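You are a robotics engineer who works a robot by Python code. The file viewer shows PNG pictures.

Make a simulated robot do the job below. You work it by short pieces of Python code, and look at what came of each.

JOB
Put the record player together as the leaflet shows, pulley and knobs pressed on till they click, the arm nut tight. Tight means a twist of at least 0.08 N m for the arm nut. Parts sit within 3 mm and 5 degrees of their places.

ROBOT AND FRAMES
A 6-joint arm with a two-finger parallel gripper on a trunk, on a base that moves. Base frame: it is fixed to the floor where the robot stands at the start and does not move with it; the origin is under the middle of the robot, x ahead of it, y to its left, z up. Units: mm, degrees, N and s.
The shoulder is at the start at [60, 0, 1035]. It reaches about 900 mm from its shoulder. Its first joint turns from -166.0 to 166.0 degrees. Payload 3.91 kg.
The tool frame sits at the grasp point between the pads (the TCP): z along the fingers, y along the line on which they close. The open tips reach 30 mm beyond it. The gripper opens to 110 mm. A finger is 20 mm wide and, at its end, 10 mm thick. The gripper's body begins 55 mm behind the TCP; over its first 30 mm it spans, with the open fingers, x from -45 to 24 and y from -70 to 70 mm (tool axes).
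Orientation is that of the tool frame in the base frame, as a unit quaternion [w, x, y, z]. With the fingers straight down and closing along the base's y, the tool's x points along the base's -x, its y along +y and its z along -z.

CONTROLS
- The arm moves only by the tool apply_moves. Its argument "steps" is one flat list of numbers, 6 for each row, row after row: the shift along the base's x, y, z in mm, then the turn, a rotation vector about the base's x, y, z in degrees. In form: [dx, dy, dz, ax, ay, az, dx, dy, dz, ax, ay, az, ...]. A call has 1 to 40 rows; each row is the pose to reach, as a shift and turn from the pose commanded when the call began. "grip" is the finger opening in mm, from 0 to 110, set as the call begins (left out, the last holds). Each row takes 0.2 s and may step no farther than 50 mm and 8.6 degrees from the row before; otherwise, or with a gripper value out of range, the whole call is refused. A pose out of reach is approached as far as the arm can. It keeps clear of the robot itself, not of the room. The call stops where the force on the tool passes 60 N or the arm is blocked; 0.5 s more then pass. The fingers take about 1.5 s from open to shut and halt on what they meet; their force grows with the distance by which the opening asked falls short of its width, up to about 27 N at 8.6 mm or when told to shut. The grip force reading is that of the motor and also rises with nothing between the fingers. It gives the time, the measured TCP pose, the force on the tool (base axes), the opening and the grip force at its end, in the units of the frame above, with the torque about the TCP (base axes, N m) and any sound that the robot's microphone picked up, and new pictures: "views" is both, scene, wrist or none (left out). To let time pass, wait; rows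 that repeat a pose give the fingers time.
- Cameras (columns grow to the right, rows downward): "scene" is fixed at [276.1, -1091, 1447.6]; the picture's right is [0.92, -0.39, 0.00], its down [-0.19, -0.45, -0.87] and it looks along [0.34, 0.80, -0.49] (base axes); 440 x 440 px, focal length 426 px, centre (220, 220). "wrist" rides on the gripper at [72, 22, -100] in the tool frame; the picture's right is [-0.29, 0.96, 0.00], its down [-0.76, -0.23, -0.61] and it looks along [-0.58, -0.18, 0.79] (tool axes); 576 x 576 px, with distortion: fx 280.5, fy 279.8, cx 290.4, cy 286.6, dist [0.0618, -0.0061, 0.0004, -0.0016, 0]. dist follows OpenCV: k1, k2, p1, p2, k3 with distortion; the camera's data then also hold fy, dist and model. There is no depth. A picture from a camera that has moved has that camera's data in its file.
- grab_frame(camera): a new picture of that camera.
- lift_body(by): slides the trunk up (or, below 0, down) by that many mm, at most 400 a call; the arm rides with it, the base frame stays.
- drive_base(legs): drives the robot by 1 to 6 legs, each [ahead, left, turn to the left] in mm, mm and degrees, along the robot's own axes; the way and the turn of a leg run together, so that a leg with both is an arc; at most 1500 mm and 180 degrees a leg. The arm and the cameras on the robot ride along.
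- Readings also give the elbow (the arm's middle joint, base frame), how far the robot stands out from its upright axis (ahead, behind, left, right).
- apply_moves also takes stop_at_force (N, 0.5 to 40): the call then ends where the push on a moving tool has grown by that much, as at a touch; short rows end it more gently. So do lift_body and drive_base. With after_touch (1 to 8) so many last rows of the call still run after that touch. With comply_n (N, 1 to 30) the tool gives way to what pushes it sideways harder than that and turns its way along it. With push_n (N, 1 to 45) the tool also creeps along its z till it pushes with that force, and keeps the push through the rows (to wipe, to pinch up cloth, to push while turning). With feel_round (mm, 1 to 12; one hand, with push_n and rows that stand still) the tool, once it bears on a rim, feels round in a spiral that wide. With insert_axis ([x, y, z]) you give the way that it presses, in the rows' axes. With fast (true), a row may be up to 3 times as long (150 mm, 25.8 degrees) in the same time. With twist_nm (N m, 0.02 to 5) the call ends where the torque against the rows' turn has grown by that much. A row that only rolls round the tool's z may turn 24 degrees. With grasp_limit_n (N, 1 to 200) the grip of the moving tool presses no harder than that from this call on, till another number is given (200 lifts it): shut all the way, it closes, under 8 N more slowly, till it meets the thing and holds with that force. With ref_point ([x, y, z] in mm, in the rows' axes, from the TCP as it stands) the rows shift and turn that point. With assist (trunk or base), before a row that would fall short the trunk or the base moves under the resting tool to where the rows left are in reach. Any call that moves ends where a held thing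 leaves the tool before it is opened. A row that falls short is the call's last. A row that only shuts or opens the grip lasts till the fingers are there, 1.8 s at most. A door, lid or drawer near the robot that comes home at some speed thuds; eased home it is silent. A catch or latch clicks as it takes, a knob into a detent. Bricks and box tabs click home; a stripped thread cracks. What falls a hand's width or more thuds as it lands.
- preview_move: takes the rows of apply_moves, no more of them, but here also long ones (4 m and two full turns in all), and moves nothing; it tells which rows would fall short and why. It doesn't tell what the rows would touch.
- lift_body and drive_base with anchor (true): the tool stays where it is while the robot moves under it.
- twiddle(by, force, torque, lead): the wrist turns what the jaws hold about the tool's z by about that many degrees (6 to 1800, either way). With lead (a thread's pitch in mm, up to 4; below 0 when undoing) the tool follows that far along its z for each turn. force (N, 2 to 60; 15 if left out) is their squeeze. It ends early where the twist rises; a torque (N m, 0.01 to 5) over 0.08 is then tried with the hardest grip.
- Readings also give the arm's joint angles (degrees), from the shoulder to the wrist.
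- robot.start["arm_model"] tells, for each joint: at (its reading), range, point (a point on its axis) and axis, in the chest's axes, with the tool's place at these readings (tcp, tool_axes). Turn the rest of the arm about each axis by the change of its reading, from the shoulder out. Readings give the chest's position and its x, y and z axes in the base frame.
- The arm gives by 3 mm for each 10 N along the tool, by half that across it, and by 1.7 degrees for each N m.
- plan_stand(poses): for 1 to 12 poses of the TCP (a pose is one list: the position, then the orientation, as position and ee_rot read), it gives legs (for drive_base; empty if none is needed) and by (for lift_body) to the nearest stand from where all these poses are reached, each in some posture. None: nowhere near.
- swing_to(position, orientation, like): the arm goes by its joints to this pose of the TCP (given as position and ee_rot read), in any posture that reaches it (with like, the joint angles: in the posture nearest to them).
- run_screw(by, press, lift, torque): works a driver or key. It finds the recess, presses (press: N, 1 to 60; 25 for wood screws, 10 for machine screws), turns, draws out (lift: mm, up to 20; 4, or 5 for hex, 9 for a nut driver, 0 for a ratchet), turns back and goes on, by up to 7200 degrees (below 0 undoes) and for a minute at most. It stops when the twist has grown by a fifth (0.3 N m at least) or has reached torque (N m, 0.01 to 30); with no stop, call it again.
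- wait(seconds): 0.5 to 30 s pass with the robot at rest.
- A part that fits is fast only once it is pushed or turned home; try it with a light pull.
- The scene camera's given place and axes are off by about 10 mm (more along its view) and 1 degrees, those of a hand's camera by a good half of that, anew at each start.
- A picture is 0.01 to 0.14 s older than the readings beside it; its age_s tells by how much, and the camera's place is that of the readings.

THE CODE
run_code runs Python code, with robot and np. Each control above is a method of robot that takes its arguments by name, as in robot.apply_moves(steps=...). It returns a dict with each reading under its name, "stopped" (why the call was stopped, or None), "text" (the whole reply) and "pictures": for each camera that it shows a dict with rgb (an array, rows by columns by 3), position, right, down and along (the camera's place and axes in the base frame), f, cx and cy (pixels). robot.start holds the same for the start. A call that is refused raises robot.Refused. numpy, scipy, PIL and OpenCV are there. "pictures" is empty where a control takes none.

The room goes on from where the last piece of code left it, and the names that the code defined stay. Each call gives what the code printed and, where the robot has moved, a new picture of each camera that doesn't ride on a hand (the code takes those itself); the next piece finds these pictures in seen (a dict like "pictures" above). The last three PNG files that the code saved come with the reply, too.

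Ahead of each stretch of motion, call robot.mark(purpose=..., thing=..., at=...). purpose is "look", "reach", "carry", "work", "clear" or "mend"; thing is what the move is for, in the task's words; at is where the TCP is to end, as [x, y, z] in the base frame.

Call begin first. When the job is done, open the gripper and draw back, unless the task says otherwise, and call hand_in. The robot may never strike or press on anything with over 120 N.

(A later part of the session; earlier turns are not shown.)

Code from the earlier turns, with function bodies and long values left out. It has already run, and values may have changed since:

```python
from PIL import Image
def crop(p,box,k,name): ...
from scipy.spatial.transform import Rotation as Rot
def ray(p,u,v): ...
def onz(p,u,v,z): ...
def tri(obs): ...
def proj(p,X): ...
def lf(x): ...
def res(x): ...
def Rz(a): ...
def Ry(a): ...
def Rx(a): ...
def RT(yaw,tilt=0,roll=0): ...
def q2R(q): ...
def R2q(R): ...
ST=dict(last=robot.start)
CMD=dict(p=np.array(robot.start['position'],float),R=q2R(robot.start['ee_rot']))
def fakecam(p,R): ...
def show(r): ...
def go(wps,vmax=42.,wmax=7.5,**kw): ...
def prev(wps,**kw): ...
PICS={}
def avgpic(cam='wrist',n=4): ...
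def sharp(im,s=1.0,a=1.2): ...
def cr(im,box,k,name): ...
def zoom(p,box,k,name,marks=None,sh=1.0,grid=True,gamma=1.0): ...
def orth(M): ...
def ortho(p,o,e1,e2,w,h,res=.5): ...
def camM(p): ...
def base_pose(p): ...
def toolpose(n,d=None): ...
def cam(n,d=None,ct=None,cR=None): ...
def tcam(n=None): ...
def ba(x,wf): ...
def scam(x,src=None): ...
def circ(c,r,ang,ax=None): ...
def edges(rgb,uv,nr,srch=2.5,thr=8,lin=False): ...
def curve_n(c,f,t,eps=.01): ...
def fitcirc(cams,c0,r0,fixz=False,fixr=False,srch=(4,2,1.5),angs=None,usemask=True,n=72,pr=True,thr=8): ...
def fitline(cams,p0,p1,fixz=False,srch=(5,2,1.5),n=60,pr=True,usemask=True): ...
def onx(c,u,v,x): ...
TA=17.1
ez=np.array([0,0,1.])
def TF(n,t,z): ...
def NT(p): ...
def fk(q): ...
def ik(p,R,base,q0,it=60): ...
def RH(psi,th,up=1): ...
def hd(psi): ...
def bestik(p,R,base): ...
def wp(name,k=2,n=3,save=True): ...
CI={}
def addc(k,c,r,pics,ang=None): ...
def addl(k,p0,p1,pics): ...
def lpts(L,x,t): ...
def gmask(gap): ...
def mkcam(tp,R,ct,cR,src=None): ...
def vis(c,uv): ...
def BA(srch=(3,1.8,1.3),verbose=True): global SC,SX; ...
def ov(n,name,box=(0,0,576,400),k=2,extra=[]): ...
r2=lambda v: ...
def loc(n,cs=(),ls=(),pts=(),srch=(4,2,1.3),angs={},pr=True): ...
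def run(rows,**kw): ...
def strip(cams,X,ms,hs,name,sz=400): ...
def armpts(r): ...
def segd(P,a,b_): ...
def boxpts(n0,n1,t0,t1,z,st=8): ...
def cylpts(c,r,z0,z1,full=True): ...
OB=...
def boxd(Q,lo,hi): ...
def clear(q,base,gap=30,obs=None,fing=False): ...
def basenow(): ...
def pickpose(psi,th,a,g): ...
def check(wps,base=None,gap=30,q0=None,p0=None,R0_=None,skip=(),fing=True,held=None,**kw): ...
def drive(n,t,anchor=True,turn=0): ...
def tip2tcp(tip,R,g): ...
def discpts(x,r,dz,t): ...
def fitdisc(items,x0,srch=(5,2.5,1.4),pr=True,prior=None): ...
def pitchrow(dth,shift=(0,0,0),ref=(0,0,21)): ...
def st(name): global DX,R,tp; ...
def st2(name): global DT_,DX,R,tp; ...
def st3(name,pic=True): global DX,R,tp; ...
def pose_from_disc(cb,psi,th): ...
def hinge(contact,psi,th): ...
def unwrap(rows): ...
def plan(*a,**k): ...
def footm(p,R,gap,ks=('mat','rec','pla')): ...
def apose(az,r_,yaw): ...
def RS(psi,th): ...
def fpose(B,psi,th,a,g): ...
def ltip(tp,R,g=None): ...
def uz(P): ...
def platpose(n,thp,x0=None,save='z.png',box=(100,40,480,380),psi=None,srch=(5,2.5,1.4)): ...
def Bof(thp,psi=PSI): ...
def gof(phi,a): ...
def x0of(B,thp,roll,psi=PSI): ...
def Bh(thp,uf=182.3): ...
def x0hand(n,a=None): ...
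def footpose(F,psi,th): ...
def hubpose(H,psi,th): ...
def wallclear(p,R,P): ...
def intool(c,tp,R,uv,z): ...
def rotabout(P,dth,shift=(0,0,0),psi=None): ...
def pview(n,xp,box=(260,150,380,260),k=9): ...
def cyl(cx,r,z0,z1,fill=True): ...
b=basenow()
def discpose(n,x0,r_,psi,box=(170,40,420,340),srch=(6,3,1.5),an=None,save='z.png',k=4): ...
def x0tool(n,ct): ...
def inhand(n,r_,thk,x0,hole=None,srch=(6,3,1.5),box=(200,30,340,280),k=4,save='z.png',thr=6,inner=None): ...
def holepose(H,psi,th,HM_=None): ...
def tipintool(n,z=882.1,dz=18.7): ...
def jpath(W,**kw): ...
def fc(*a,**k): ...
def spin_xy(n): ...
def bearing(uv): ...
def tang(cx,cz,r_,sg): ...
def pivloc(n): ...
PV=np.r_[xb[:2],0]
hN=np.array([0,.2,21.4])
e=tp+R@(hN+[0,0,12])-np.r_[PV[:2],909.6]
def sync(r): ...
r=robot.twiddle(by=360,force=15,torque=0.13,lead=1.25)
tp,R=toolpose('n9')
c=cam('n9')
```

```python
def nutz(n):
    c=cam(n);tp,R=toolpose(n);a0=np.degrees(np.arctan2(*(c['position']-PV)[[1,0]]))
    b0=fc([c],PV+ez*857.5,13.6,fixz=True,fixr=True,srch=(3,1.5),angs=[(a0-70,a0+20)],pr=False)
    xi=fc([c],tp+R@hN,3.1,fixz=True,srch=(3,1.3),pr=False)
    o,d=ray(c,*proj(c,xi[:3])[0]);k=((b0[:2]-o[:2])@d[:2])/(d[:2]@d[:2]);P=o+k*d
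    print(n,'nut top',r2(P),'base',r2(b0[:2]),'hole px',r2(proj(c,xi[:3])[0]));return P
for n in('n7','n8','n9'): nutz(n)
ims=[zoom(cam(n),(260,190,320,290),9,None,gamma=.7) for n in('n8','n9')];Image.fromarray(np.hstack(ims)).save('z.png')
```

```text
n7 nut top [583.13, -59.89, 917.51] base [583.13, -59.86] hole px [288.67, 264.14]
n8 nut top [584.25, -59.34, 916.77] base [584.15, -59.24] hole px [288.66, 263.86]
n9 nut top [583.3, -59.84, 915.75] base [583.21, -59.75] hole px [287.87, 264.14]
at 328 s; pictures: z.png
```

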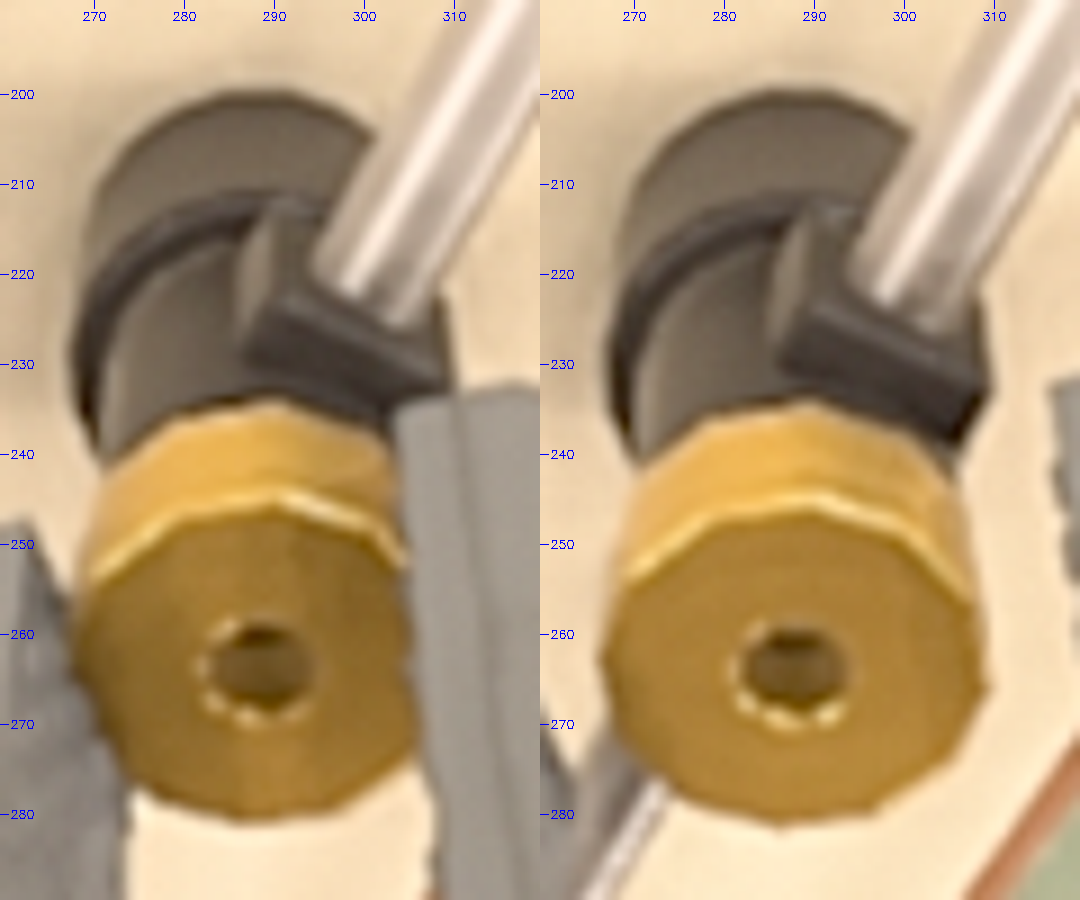

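```python
r=robot.twiddle(by=1260,force=15,torque=0.13,lead=1.0);sync(r)
c=wp('n10');tp,R=toolpose('n10');c=cam('n10');print(tp);nutz('n10')
zoom(c,(240,180,350,300),8,'z.png',gamma=.8);
```

```text
t 378.4 p [583.5, -59.3, 937.7] F [-0.1, 0.5, 0.9] M [-0.05, 0.03, 0.01] gap 34.7 gf 0.1 J [-23.1, 42.5, 0.0, 74.9, -0.3, 63.6, -38.6] | stop: the twist at the wrist rose to the torque asked for
   > mean force: [-0.27, -0.11, -0.05]
   > fingers rolled: 593.0
   > strokes: 6
   > stopped: the twist at the wrist rose to the torque asked for
[583.94 -59.06 937.48]
n10 nut top [583.38, -59.02, 914.61] base [583.22, -58.86] hole px [288.91, 263.1]
at 378 s; pictures: scene, n10.png, z.png
```

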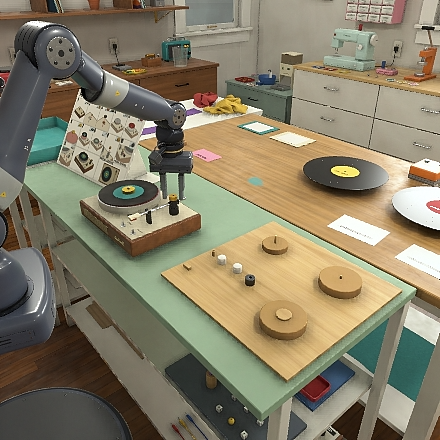

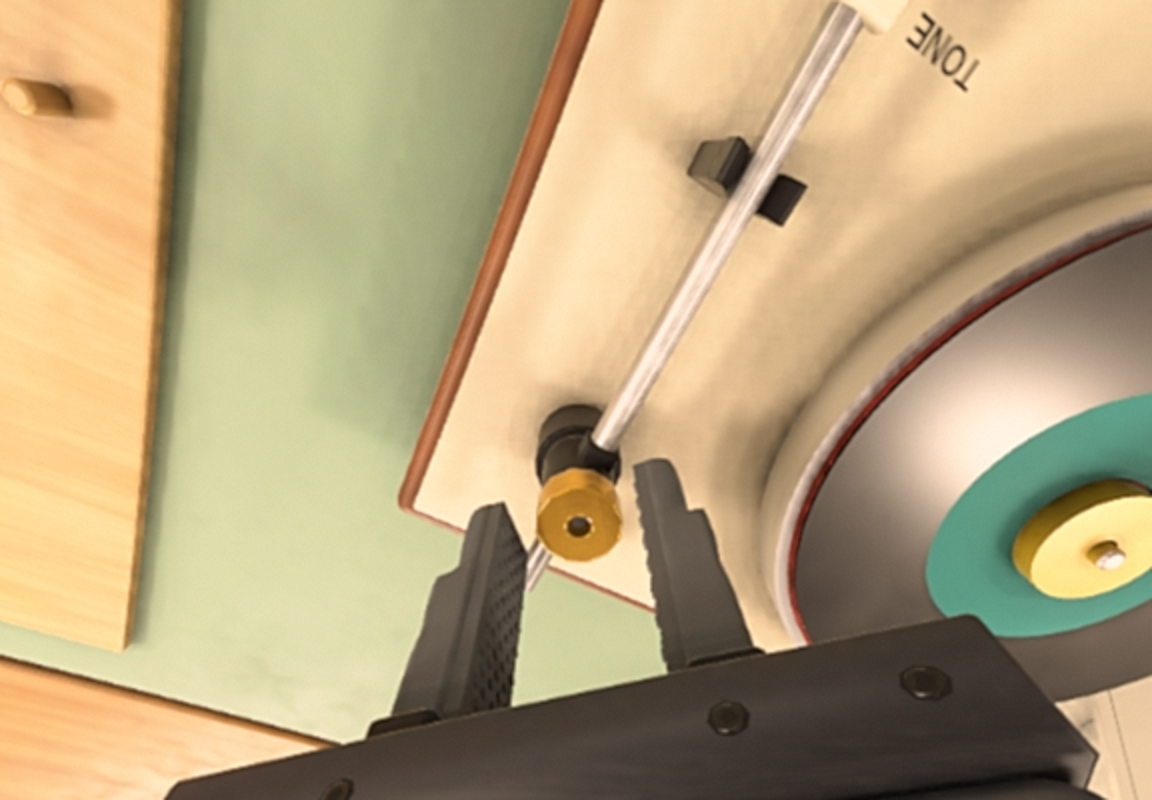

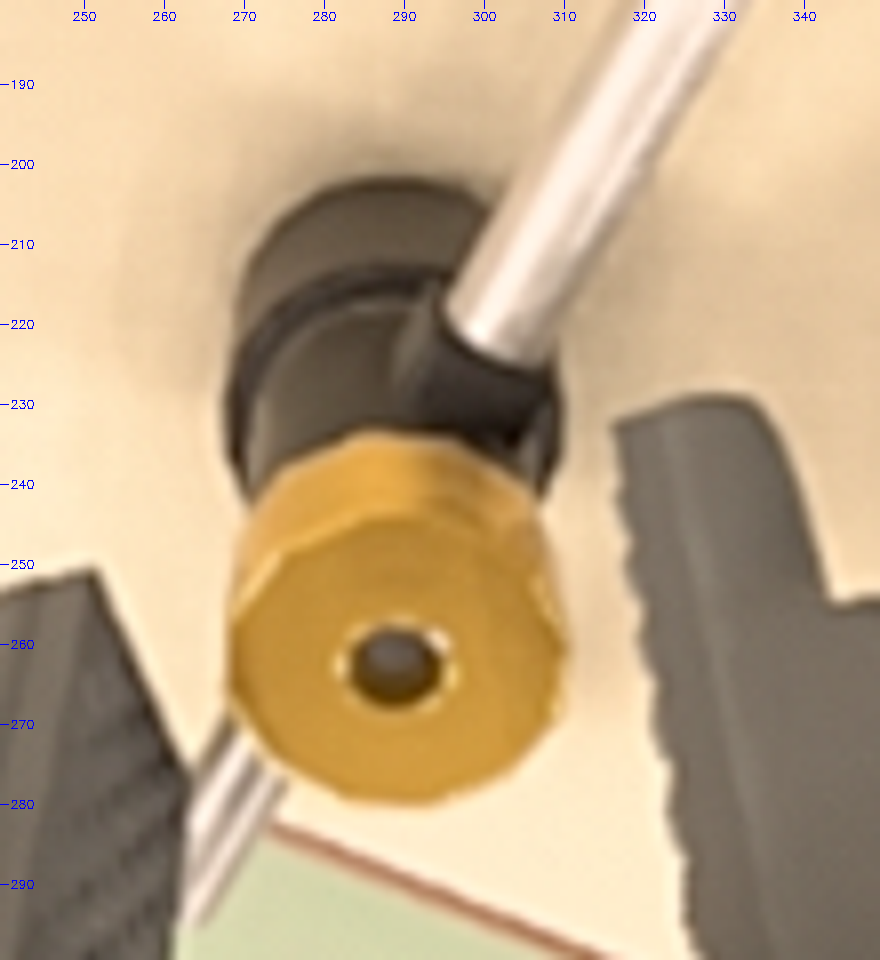

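```python
r=run([[0,0,0,0,0,0]],grip=0)
M0=np.array(r['moment'])
r=run([[0,0,0,0,0,-a] for a in np.arange(1,13)*1.0],twist_nm=0.13)
ms=[robot.wait(seconds=0.5)['moment'] for _ in range(3)];print(M0,ms)
```

```text
t 379.2 p [583.2, -59.2, 938.1] F [-0.9, 0.5, 2.2] M [0.08, -0.01, 0.02] gap 21.5 gf 27.0 J [-23.1, 42.3, 0.0, 75.1, -0.1, 63.3, -38.8] | stop: None
   > mean force: [-0.37, -0.41, 0.74]
   > joints allow a turn about the tool's z of: [210.0, -130.0]
   cmd-meas [ 0.3 -0.1 -0.4] [-0.31  0.08  0.  ]
t 380.1 p [583.2, -59.2, 938.1] F [-1.8, 0.7, -0.2] M [0.02, 0.04, -0.08] gap 21.5 gf 27.1 J [-23.1, 42.4, 0.0, 75.0, -0.1, 63.5, -38.1] | stop: stopped in row 3: the torque grew by the amount asked; the commanded pose is now the measured one
   > joints allow a turn about the tool's z of: [210.0, -130.0]
   > stopped in row 3: the torque grew by the amount asked; the commanded pose is now the measured one
   cmd-meas [0. 0. 0.] [0. 0. 0.]
[ 0.08 -0.01  0.02] [[0.01, 0.06, -0.09], [0.0, 0.06, -0.11], [0.0, 0.09, -0.11]]
at 382 s; pictures: scene
```

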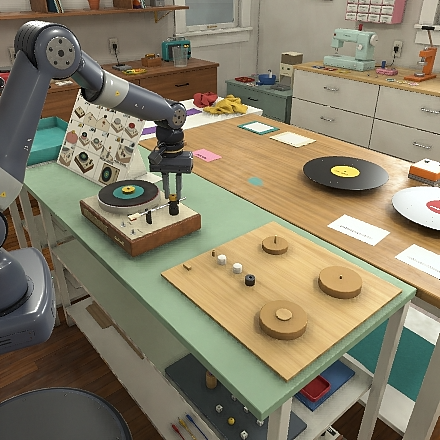

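```python
for i in range(6):
    r=run([[0,0,0,0,0,-.35]]*3)
    m=np.mean([r['moment'][2]]+[robot.grab_frame(camera='scene').get('moment',[0,0,r['moment'][2]])[2] for _ in range(2)]);print('Mz',m)
    if m>0.125: break
```

```text
t 382.3 p [583.2, -59.2, 938.1] F [0.5, -0.3, 1.6] M [0.0, 0.02, 0.11] gap 21.5 gf 27.5 J [-23.1, 42.4, 0.0, 75.0, -0.1, 63.5, -37.8] | stop: None
   > mean force: [1.01, -0.63, 1.6]
   > joints allow a turn about the tool's z of: [210.0, -130.0]
   cmd-meas [0. 0. 0.] [0.26 0.02 0.06]
Mz 0.11
t 383.0 p [583.2, -59.2, 938.1] F [2.2, -1.0, 3.1] M [0.01, -0.03, 0.11] gap 21.5 gf 27.1 J [-23.1, 42.4, 0.0, 75.0, -0.1, 63.5, -37.8] | stop: None
   > mean force: [2.48, -0.96, 2.36]
   > joints allow a turn about the tool's z of: [210.0, -130.0]
   cmd-meas [0. 0. 0.] [ 0.26  0.02 -0.29]
Mz 0.11
t 383.7 p [583.2, -59.2, 938.1] F [0.4, 0.5, 3.1] M [0.03, 0.0, 0.11] gap 21.5 gf 26.9 J [-23.1, 42.4, 0.0, 74.9, -0.1, 63.6, -37.6] | stop: None
   > mean force: [-0.2, -1.11, 2.75]
   > joints allow a turn about the tool's z of: [210.0, -130.0]
   cmd-meas [0. 0. 0.] [ 0.    0.   -0.48]
Mz 0.11
t 384.4 p [583.3, -59.2, 938.1] F [-0.8, 0.2, 2.6] M [0.05, 0.01, 0.24] gap 21.5 gf 27.7 J [-23.1, 42.5, 0.0, 74.9, 0.0, 63.6, -37.6] | stop: None
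   > mean force: [-0.27, 0.0, 2.22]
   > joints allow a turn about the tool's z of: [210.0, -130.0]
   cmd-meas [-0.1  0.   0. ] [ 0.06 -0.1  -0.83]
Mz 0.24
at 384 s; pictures: scene
```

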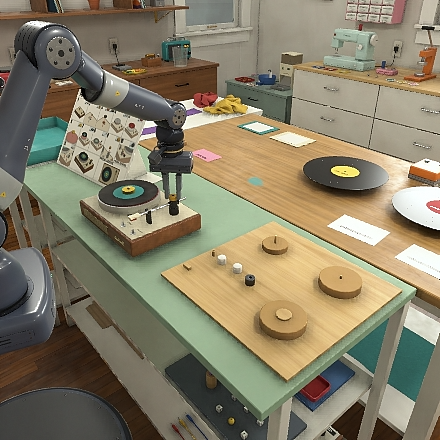

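```python
robot.mark(purpose='clear',thing='arm nut',at=[float(x) for x in PV+ez*975])
r=run([[0,0,0,0,0,0]],grip=36)
c=wp('n11',save=False);nutz('n11')
ims=[]
for n in('leaf1','A','a9','H','G','K'):
    ims.append(np.array(Image.fromarray(PICS[n]['rgb'][:400]).resize((432,300))))
Image.fromarray(np.vstack([np.hstack(ims[:3]),np.hstack(ims[3:])])).save('z.png')
```

```text
t 385.0 p [583.8, -59.2, 936.1] F [0.9, -0.1, 0.3] M [-0.01, -0.01, 0.0] gap 36.7 gf 0.0 J [-23.0, 42.6, 0.0, 74.8, 0.0, 63.7, -36.7] | stop: None
   > mean force: [-0.41, 0.32, 1.09]
   > joints allow a turn about the tool's z of: [210.0, -130.0]
   cmd-meas [-0.6  0.   2. ] [ 0.07 -0.09  0.19]
n11 nut top [583.57, -59.96, 914.28] base [583.41, -59.8] hole px [289.03, 263.76]
at 385 s; pictures: scene, z.png
```

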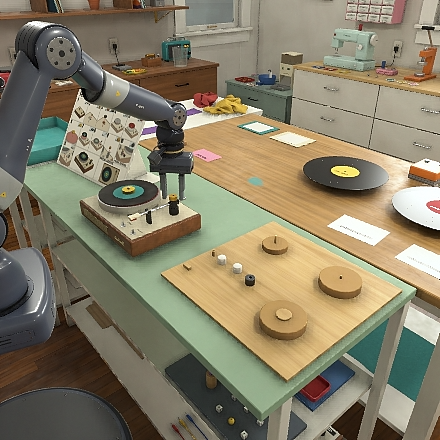

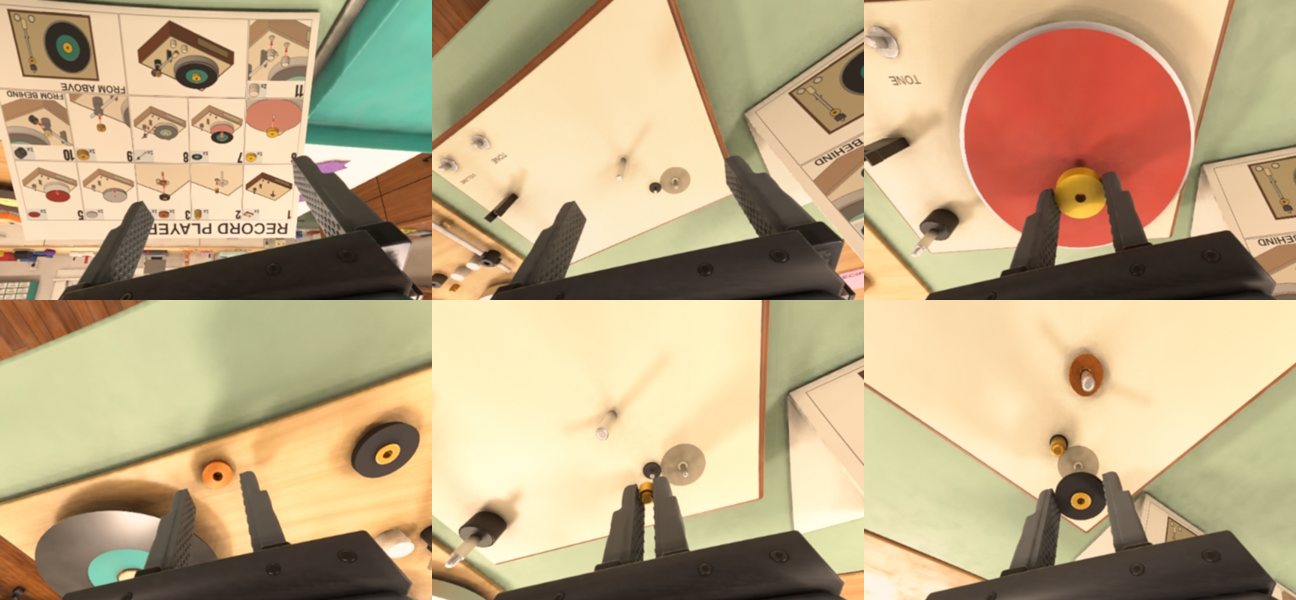

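```python
a=zoom(PICS['leaf1'],(25,65,65,110),12,None);b_=zoom(PICS['a9'],(540,250,576,295),12,None);c_=zoom(PICS['A'],(505,135,550,180),12,None)
Image.fromarray(np.hstack([a,b_,c_])).save('z.png')
zoom(PICS['leaf1'],(0,0,145,115),8,'z2.png');
ct=cam('t8')
for nm,uv,z_ in(('collar rear top L',(284.5,257),901.5),('collar rear top R',(303.5,252),901.5)): print(nm,NT(np.array(onz(ct,*uv,z_))))
c9=cam('n9');c10_=cam('n10')
print('stub end',[ (NT(P).round(2),e) for P,e in[tri([(ct,304.3,282),(c9,323.5,181.5)])]])
zoom(c9,(280,165,340,245),10,'a.png',gamma=.7);
```

```text
collar rear top L [ 552.03 -234.54  901.5 ]
collar rear top R [ 551.91 -221.87  901.5 ]
stub end [(array([ 580.85, -228.26,  893.73]), [0.17, 0.17])]
at 385 s; pictures: z.png, z2.png, a.png
```

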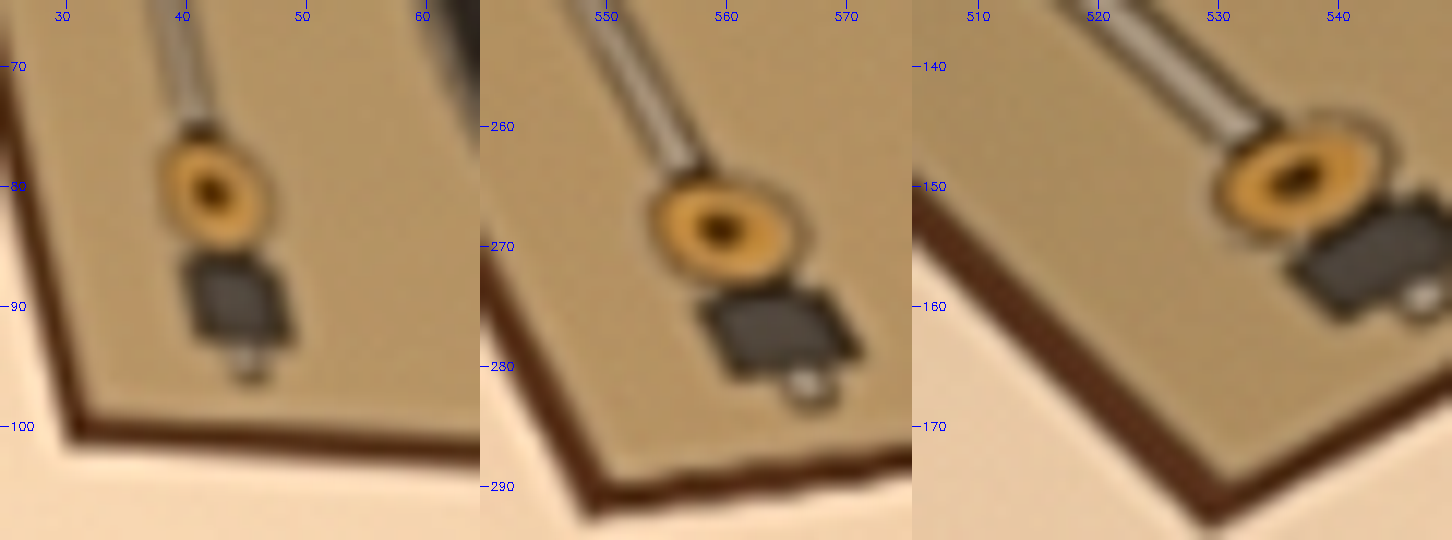

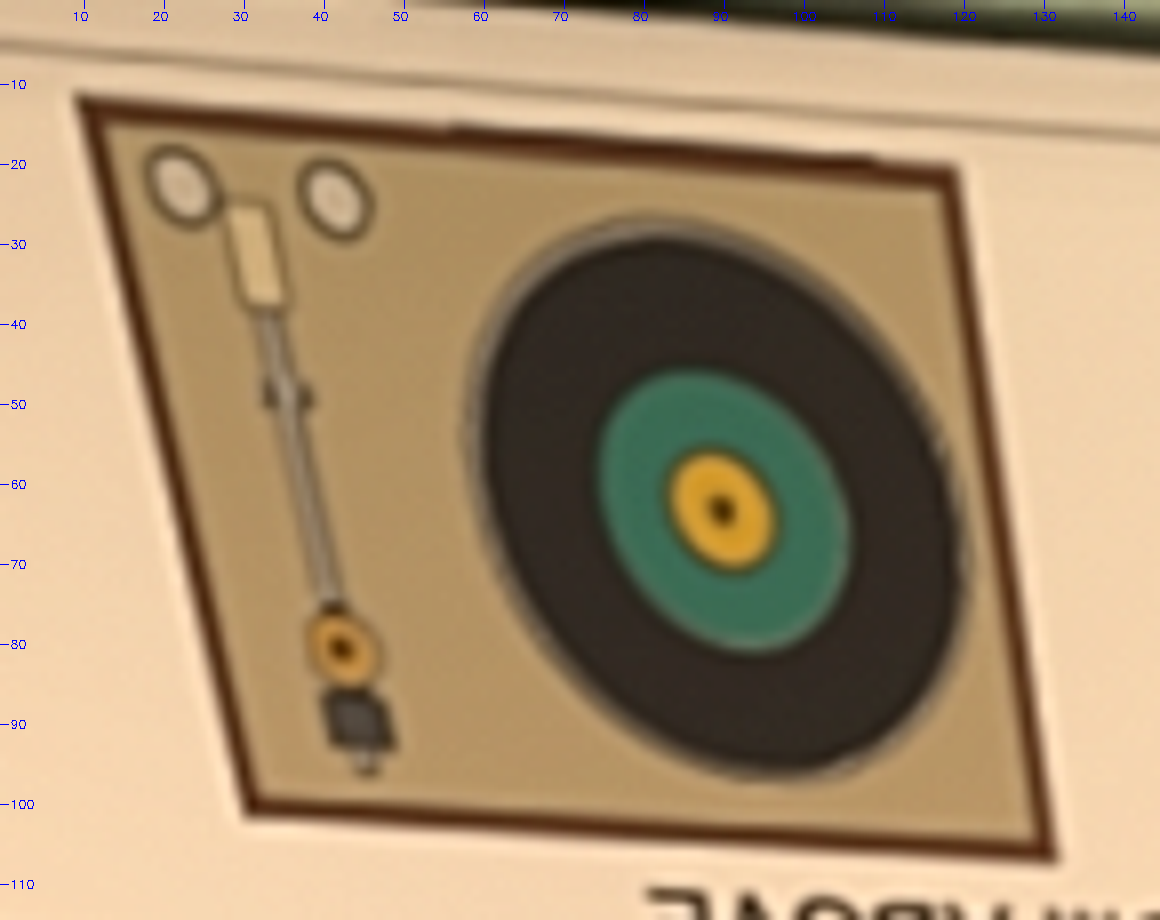

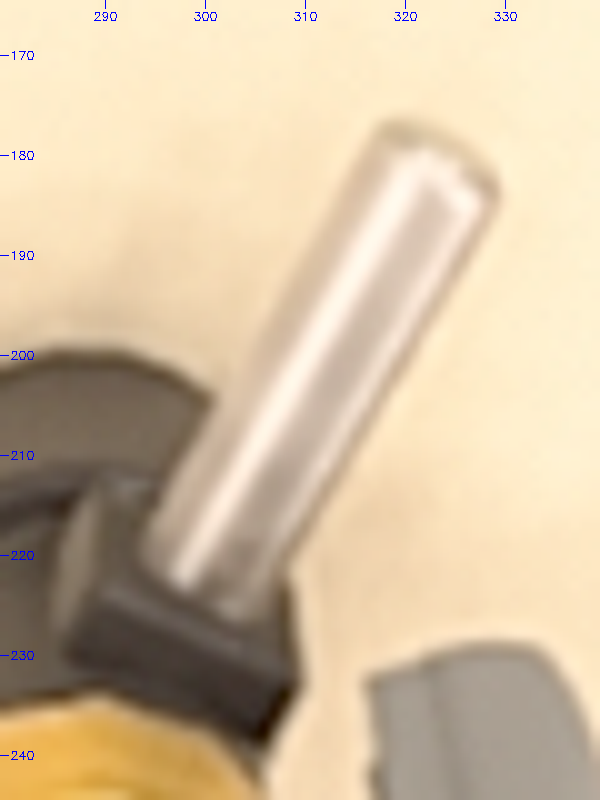

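```python
def RU(psi,th):
    """fingers close horizontally, camera up; th pitch down"""
    a=np.radians(psi+TA);t=np.radians(th);z=np.array([np.cos(t)*np.cos(a),np.cos(t)*np.sin(a),-np.sin(t)]);x=np.array([np.sin(t)*np.cos(a),np.sin(t)*np.sin(a),np.cos(t)])
    return np.stack([x,np.cross(z,x),z],1)
CW=CI['cwh']['x'][:3]*[1,1,0]
nv3=hd(0);tv3=hd(90)
def cwpick(psi,th,s0=3):
    R=RU(psi,th);corner=CW+hd(psi)*s0+ez*809.8;return corner-R@[-10,0,30],R
def rax(v,a): return Rot.from_rotvec(np.array(v)*np.radians(a)).as_matrix()
OB['tonearm']=np.vstack([OB['tonearm'],cyl(PV,11.7,901,914.5)])
OB['vstand']=np.vstack([cyl(TF(457,-408,0),12,808,822),cyl(TF(539,-408.5,0),4,808,828)])
for th in(28,):
    for psi in(-45,-60,-75):
        p,Rr=cwpick(psi,th);q,e=ik(p,Rr,b,[0,55,90,-100,45,-40],200);print('pick',psi,th,q.round(),round(e,1),{k:v for k,v in clear(q,b,32,fing=True).items() if v[0]<25 and k not in('cw','table')})
    hC=Rr.T@(CW+ez*817.5-p);print(hC)
    for gam in(-75,-60,-45,-30,-15,0,15,30,45,60,75):
        Ra=rax(nv3,gam)@RU(180,90-th)@Rz(180);Ra=rax(nv3,gam)@RU(0,90+th)
        out=[]
        for n_ in(594,561.5):
            p=TF(n_,-228.6,893)-Ra@hC;best=None
            for q0 in([-20,70,30,0,100,160],[-20,70,30,0,100,-160]):
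                q,e=ik(p,Ra,b,q0,200)
                if best is None or e<best[1]: best=(q,e)
            out.append((best[0].round().tolist(),round(best[1],1)))
        print('a',gam,out,{k:v for k,v in clear(best[0],b,22,fing=True).items() if v[0]<12})
```

```text
pick -45 28 [   4.   58.  103. -148.   45.  -11.] 0.0 {'board': (2.7, 'fing'), 'knobs': (3.2, 'fing')}
pick -60 28 [  -3.   59.   97. -120.   47.  -23.] 0.0 {'board': (1.4, 'fing'), 'knobs': (1.2, 'fing')}
pick -75 28 [ -7.  62.  88. -96.  54. -34.] 0.0 {'board': (1.5, 'fing'), 'knobs': (0.9, 'body'), 'vstand': (18.5, 'body')}
[-4.61  0.   23.74]
a -75 [([-38.0, 107.0, 2.0, -68.0, 115.0, -172.0], np.float64(149.7)), ([-39.0, 93.0, 9.0, -58.0, 115.0, -156.0], np.float64(92.8))] {}
a -60 [([-36.0, 98.0, 2.0, -52.0, 115.0, -168.0], np.float64(98.1)), ([-37.0, 83.0, 21.0, -43.0, 115.0, -152.0], np.float64(48.0))] {'plinth': (-3.3, 'fing')}
a -45 [([-33.0, 88.0, 4.0, -36.0, 115.0, -164.0], np.float64(61.6)), ([-34.0, 77.0, 28.0, -31.0, 115.0, -155.0], np.float64(9.1))] {'plinth': (9.0, 'fing'), 'pivot': (6.9, 'fing'), 'tonearm': (-8.4, 'fing')}
a -30 [([-30.0, 80.0, 15.0, -22.0, 115.0, -164.0], np.float64(19.1)), ([-30.0, 71.0, 33.0, -20.0, 110.0, -160.0], np.float64(0.0))] {'pivot': (5.5, 'fing'), 'tonearm': (-8.9, 'fing')}
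a -15 [([-26.0, 76.0, 21.0, -10.0, 113.0, -169.0], np.float64(0.0)), ([-26.0, 68.0, 37.0, -9.0, 106.0, -167.0], np.float64(0.0))] {'pivot': (7.9, 'fing'), 'tonearm': (-9.1, 'fing')}
a 0 [([-21.0, 73.0, 24.0, 2.0, 110.0, -172.0], np.float64(11.0)), ([-22.0, 66.0, 39.0, 2.0, 103.0, -172.0], np.float64(11.2))] {'pivot': (9.0, 'fing'), 'tonearm': (-9.1, 'fing')}
a 15 [([-17.0, 73.0, 26.0, 14.0, 109.0, 172.0], np.float64(19.9)), ([-17.0, 66.0, 40.0, 14.0, 102.0, 172.0], np.float64(13.6))] {'pivot': (7.9, 'fing'), 'tonearm': (-9.2, 'fing')}
a 30 [([-13.0, 75.0, 25.0, 26.0, 110.0, 171.0], np.float64(0.0)), ([-13.0, 68.0, 40.0, 25.0, 104.0, 167.0], np.float64(0.0))] {'pivot': (5.1, 'fing'), 'tonearm': (-9.1, 'fing')}
a 45 [([-9.0, 79.0, 24.0, 38.0, 114.0, 165.0], np.float64(0.0)), ([-9.0, 72.0, 39.0, 36.0, 107.0, 159.0], np.float64(0.0))] {'pivot': (2.8, 'fing'), 'tonearm': (-9.0, 'fing')}
a 60 [([-7.0, 84.0, 20.0, 50.0, 115.0, 161.0], np.float64(16.5)), ([-6.0, 77.0, 36.0, 46.0, 113.0, 153.0], np.float64(0.0))] {'pivot': (1.0, 'fing'), 'tonearm': (-9.3, 'fing')}
a 75 [([-5.0, 91.0, 13.0, 63.0, 115.0, 160.0], np.float64(45.5)), ([-4.0, 83.0, 32.0, 57.0, 115.0, 149.0], np.float64(21.3))] {'plinth': (3.3, 'fing'), 'tonearm': (-6.3, 'fing')}
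at 385 s; pictures: none, as the robot has not moved
```

```python
KA=CI['kA']['x'][:3]*[1,1,0];KB=CI['kB']['x'][:3]*[1,1,0]
OB['knobs']=np.vstack([cyl(KA,11,808.4,825.4),cyl(KB,11,808.4,825.4)]);OB['cw']=cyl(CW,11.5,808.4,826.5)
for th in(28,30):
  for psi in(-50,-55,-60,-65):
    p,Rr=cwpick(psi,th);q,e=ik(p,Rr,b,[0,55,90,-100,45,-40],200);print('pick',psi,th,q.round(),round(e,1),{k:v for k,v in clear(q,b,32,fing=True).items() if v[0]<25 and k not in('cw','table')})
PC_=-55;TC=29
p,Rr=cwpick(PC_,TC);hC=Rr.T@(CW+ez*817.5-p)
W=[(CMD['p']+ez*30,None),(TF(520,-330,965),RU(-75,70)@Rz(-45)),(TF(500,-450,925),RU(-62,42)@Rz(-8)),(p-Rr[:,2]*18+ez*36,Rr),(p-Rr[:,2]*8+ez*24,Rr)]
print(jpath(W).round()[::2]);check(W,gap=36);prev(W)
```

```text
pick -50 28 [   1.   58.  101. -139.   45.  -15.] 0.0 {'board': (1.7, 'fing'), 'knobs': (2.0, 'fing')}
pick -55 28 [  -1.   58.   99. -129.   46.  -19.] 0.0 {'board': (1.5, 'fing'), 'knobs': (1.0, 'fing')}
pick -60 28 [  -3.   59.   97. -120.   47.  -23.] 0.0 {'board': (1.4, 'fing'), 'knobs': (1.4, 'fing')}
pick -65 28 [  -4.   60.   94. -112.   49.  -27.] 0.0 {'board': (1.4, 'fing'), 'knobs': (2.2, 'fing')}
pick -50 30 [   2.   57.  101. -137.   42.  -17.] 0.0 {'board': (1.7, 'fing'), 'knobs': (2.5, 'fing')}
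pick -55 30 [  -0.   57.   99. -128.   43.  -21.] 0.0 {'board': (1.5, 'fing'), 'knobs': (2.3, 'fing')}
pick -60 30 [  -2.   58.   97. -119.   45.  -25.] 0.0 {'board': (1.4, 'fing'), 'knobs': (2.5, 'fing')}
pick -65 30 [  -4.   59.   94. -110.   47.  -29.] 0.0 {'board': (1.4, 'fing'), 'knobs': (3.6, 'fing')}
[[ -23.   40.   74.    0.   66.  -37.]
 [ -23.   40.   73.   -3.   69.  -50.]
 [ -22.   40.   73.   -6.   70.  -63.]
 [ -22.   40.   74.   -9.   70.  -77.]
 [ -22.   39.   76.  -13.   69.  -90.]
 [ -21.   38.   78.  -16.   67. -104.]
 [ -21.   37.   80.  -19.   64. -117.]
 [ -20.   36.   83.  -22.   60. -130.]
 [ -18.   34.   91.  -33.   50. -123.]
 [ -15.   35.   98.  -54.   41.  -96.]
 [ -12.   38.  103.  -83.   39.  -62.]
 [  -3.   50.  104. -124.   43.  -25.]]
24 rows, ik err 0.0, max dq 22 end q [  -1.   53.  102. -126.   44.  -23.] {'pivot': (19.9, 'fing', 0), 'table': (37.4, 'fing', 23), 'board': (29.3, 'fing', 23), 'knobs': (24.2, 'fing', 23), 'cw': (11.2, 'fing', 23), 'tonearm': (14.3, 'fing', 0)}
every row is in reach
at 385 s; pictures: scene
```

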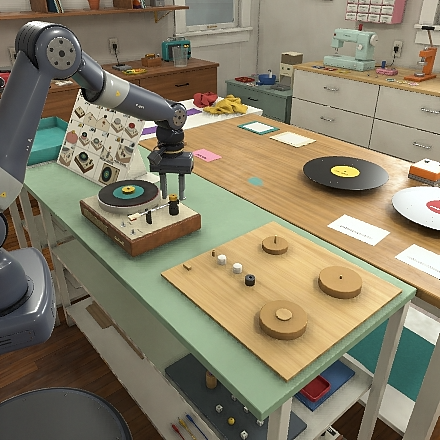

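```python
def slerp(Ra,Rb,f): return Rot.from_rotvec(Rot.from_matrix(Rb@Ra.T).as_rotvec()*f).as_matrix()@Ra
PC_=-50;TC=29
p,Rr=cwpick(PC_,TC);hC=Rr.T@(CW+ez*817.5-p);Rc=CMD['R']
Rm=RU(-66,42)
W=[(CMD['p']+ez*30,None),(TF(528,-320,970),slerp(Rc,Rm,.45)),(TF(505,-450,925),Rm),(p-Rr[:,2]*14+ez*38,RU(PC_-3,TC+2)),(p-Rr[:,2]*8+ez*24,Rr)]
print(jpath(W).round()[::2]);check(W,gap=36)
robot.mark(purpose='reach',thing='counterweight',at=[float(x) for x in p])
r=go(W,grip=33)
c=wp('c1');tp,R=toolpose('c1');c=cam('c1');print(tp-CMD['p'])
xo=fc([c],CW+ez*826.5,11.5,fixz=True,srch=(5,3,1.5));xi=fc([c],xo[:3],4.2,fixz=True,srch=(3,1.5));print(NT(xi[:3]),NT(CW))
zoom(c,(220,150,360,290),7,'z.png',marks=[proj(c,circ(x[:3],x[3],np.arange(0,361,5))) for x in(xo,xi)]+[proj(c,circ(np.r_[xo[:2],808.4],xo[3],np.arange(0,361,5)))],gamma=.8);
```

```text
[[ -23.   41.   74.    0.   66.  -37.]
 [ -23.   40.   74.   -8.   69.  -44.]
 [ -22.   39.   77.  -18.   68.  -52.]
 [ -21.   38.   81.  -29.   64.  -59.]
 [ -20.   38.   88.  -41.   57.  -63.]
 [ -17.   38.   95.  -58.   49.  -63.]
 [ -11.   40.  101.  -82.   41.  -54.]
 [  -1.   49.  104. -126.   40.  -25.]]
16 rows, ik err 0.0, max dq 22 end q [   1.   53.  104. -136.   42.  -18.] {'pivot': (19.5, 'fing', 0), 'table': (37.4, 'fing', 15), 'board': (29.3, 'fing', 15), 'knobs': (23.6, 'fing', 15), 'cw': (11.2, 'fing', 15), 'tonearm': (13.9, 'fing', 0)}
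t 388.9 p [652.6, -360.6, 860.7] F [1.0, -0.7, 0.8] M [0.05, 0.01, 0.01] gap 33.4 gf 0.1 J [1.0, 52.6, 0.0, 103.4, -135.9, 41.8, -18.8] | stop: None
   > joints allow a turn about the tool's z of: [190.0, -150.0]
   cmd-meas [-3.3   1.51  0.27] [-0.19 -0.12 -0.37]
[ 2.7  -1.95 -1.4 ]
c [670.82, -374.09, 826.5] dia 23.93 med 0.18 [56]
c [670.82, -373.77, 826.5] dia 8.41 med 0.05 [72]
[ 531.26 -554.49  826.5 ] [ 531.33 -553.58    0.  ]
at 389 s; pictures: scene, c1.png, z.png
```

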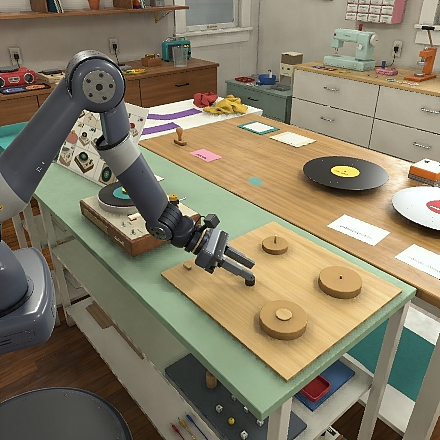

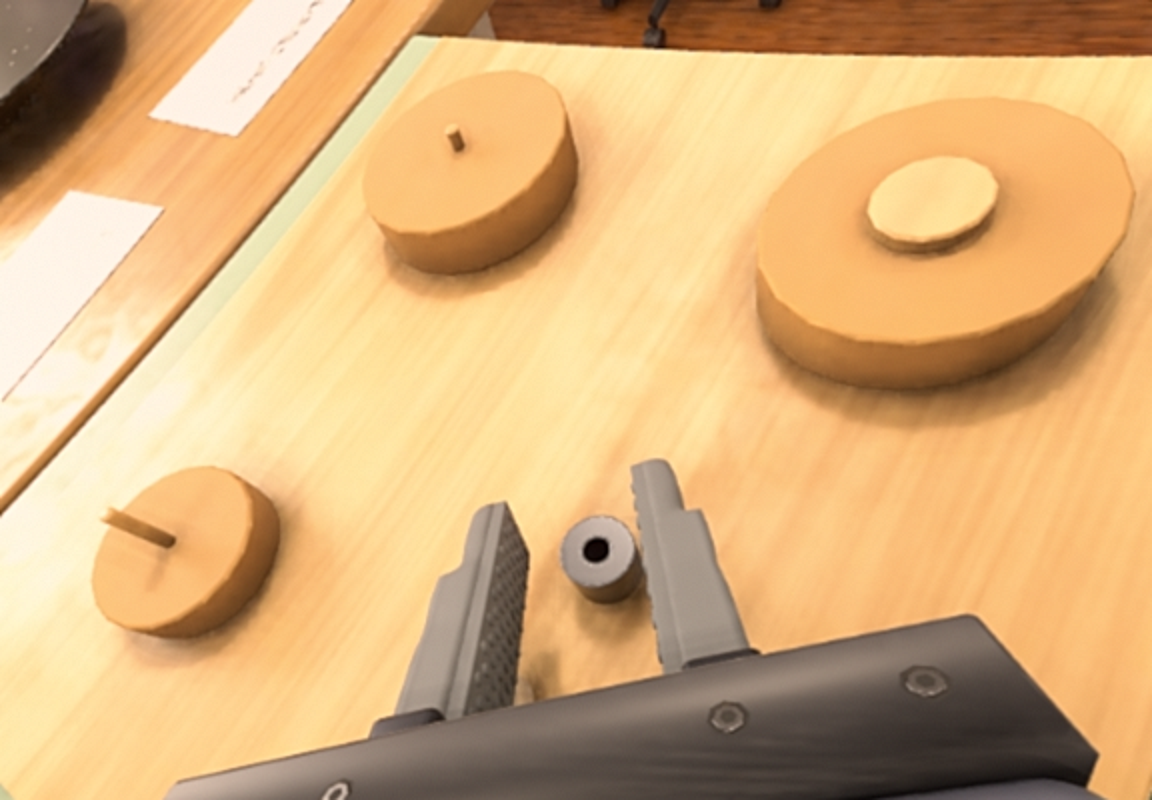

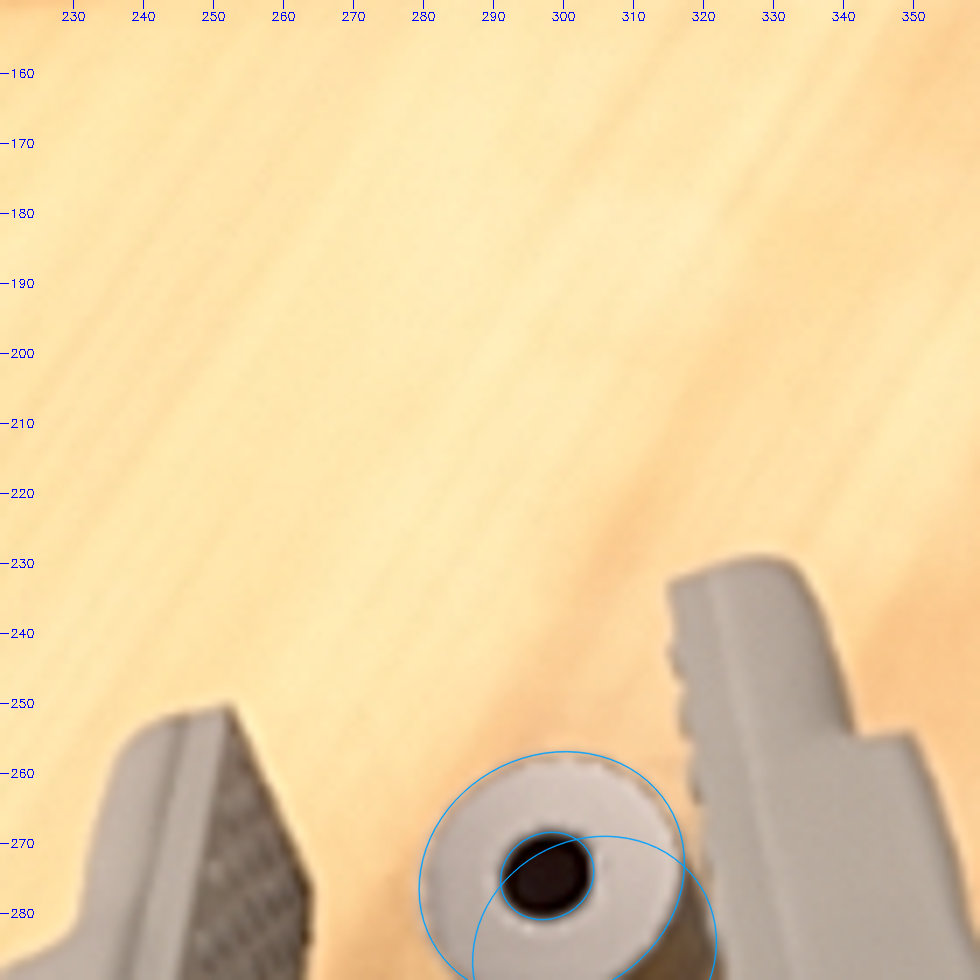

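```python
a0=np.degrees(np.arctan2(*(c['position']-CW)[[1,0]]))
x0_=fc([c],np.r_[xi[:2],808.4],11.7,fixz=True,fixr=True,srch=(3,1.5),angs=[(a0-60,a0+60)])
o,d=ray(c,*proj(c,xi[:3])[0]);k=((x0_[:2]-o[:2])@d[:2])/(d[:2]@d[:2]);print('top',o+k*d)
ct1=cam('t1');x1=fc([ct1],CI['cwh']['x'][:3],4.2,fixz=True,fixr=True,srch=(3,1.5),pr=False);print(tri([(c,*proj(c,xi[:3])[0]),(ct1,*proj(ct1,x1[:3])[0])]))
CW=np.r_[xi[:2],0]
p,Rr=cwpick(PC_,TC);p=p+ez*.6
d=p-tp;print(d)
r=run([np.r_[d*[k,k,0]+ez*d[2]*j,0,0,0] for k,j in[(.4,.2),(.8,.45),(1,.7),(1,.88),(1,1)]],grip=30,stop_at_force=3)
c=wp('c2',save=False);tp,R=toolpose('c2');c=cam('c2')
xi=fc([c],xi[:3],4.2,fixz=True,srch=(4,2,1.5));print(R.T@(xi[:3]-ez*9-tp),hC,'corner',(tp+R@[-10,0,30])[2])
zoom(c,(230,190,350,310),8,'z.png',marks=[proj(c,circ(xi[:3],r_,np.arange(0,361,5))) for r_ in(4.2,11.7)],gamma=.8);
```

```text
c [670.89, -373.71, 808.4] dia 23.40 med 0.06 [48]
top [ 670.87 -373.78  826.4 ]
(array([ 671.42, -373.9 ,  825.45]), [0.06, 0.06])
[  3.38  -2.74 -25.88]
t 390.4 p [650.8, -363.0, 834.3] F [0.5, 0.0, 0.0] M [0.03, -0.02, 0.03] gap 30.3 gf 0.1 J [1.3, 56.8, 0.0, 102.2, -138.5, 43.9, -15.7] | stop: None
   > joints allow a turn about the tool's z of: [180.0, -150.0]
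   cmd-meas [1.88 1.17 0.79] [-0.1  -0.15 -0.32]
c [670.1, -373.47, 826.5] dia 8.52 med 0.06 [72]
[-3.91 -1.46 27.05] [-4.72 -0.   23.64] corner 810.74564255958
at 390 s; pictures: scene, z.png
```

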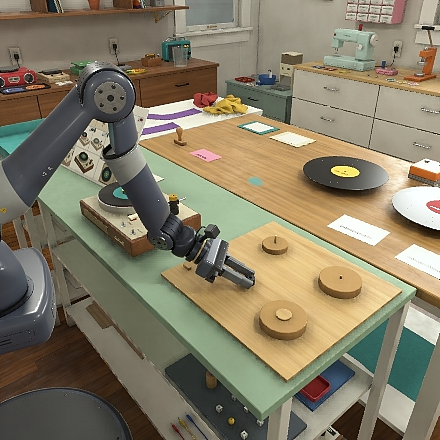

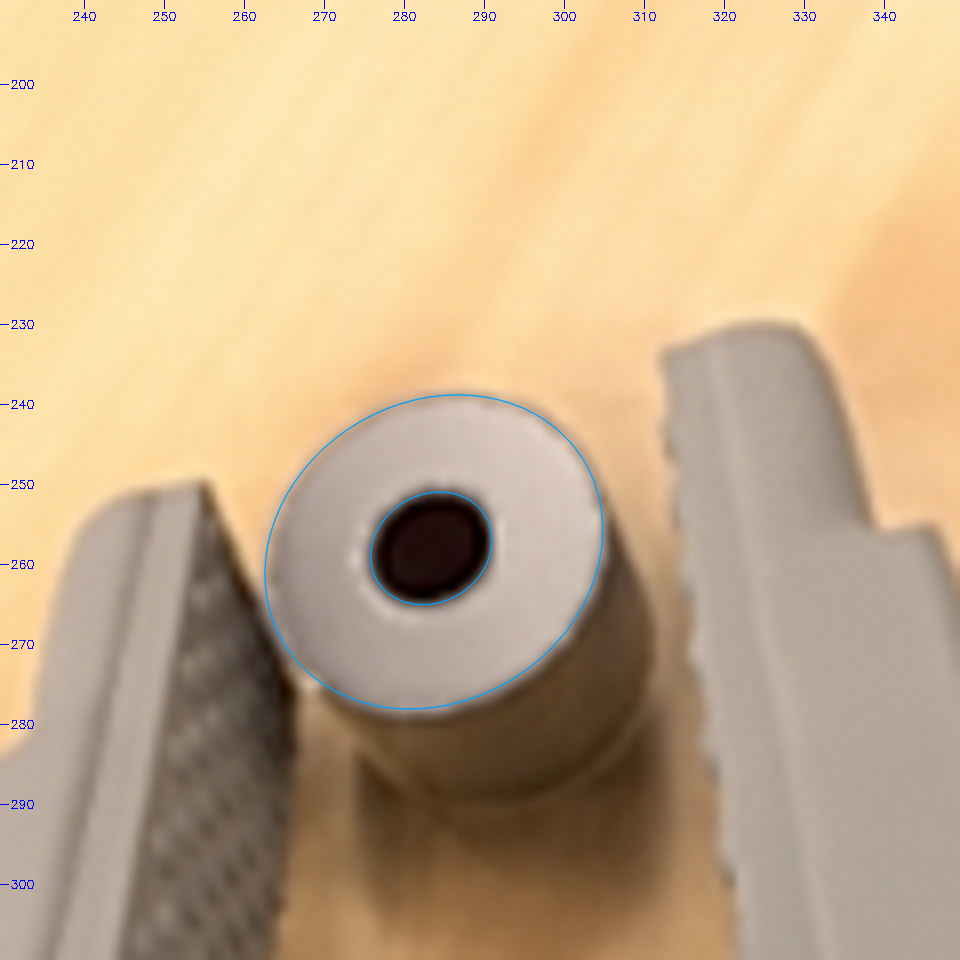

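```python
d=R@(np.array([-3.91,-1.46,27.05])-hC);d[2]=-.3;print(d)
r=run([np.r_[d*.9,0,0,0]],stop_at_force=3)
r=run([[0,0,0,0,0,0]],grip=0)
c=wp('c3',save=False);tp,R=toolpose('c3');c=cam('c3')
xi=fc([c],xi[:3],4.2,fixz=True,srch=(5,2,1.5));hF=R.T@(xi[:3]-tp);hU=R.T@ez;print('front face centre',hF,'axis',hU,'corner',(tp+R@[-10,0,30])[2])
zoom(c,(230,190,350,310),8,'z.png',marks=[proj(c,circ(xi[:3],r_,np.arange(0,361,5))) for r_ in(4.2,11.7)]+[proj(c,circ(np.r_[xi[:2],808.4],11.7,np.arange(0,361,5)))],gamma=.8);
```

```text
[ 3.62 -0.59 -0.3 ]
t 391.0 p [654.8, -365.1, 833.6] F [0.4, 0.6, -0.2] M [-0.01, -0.03, 0.02] gap 30.3 gf 0.1 J [1.4, 57.1, 0.0, 101.5, -138.2, 43.5, -16.1] | stop: None
   > joints allow a turn about the tool's z of: [180.0, -150.0]
   cmd-meas [1.14 2.74 1.22] [-0.01 -0.18 -0.26]
t 391.6 p [654.8, -362.4, 834.0] F [0.4, -0.5, -0.3] M [0.03, 0.02, 0.03] gap 21.6 gf 26.7 J [1.3, 57.1, 0.0, 101.5, -138.0, 43.5, -16.3] | stop: None
   > mean force: [0.14, 0.07, 0.05]
   > joints allow a turn about the tool's z of: [180.0, -150.0]
   cmd-meas [1.14 0.04 0.82] [-0.03 -0.27 -0.25]
c [670.79, -372.84, 826.5] dia 8.56 med 0.06 [72]
front face centre [ 2.97 -0.1  19.61] axis [ 0.87  0.   -0.49] corner 810.106775753754
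at 392 s; pictures: scene, z.png
```

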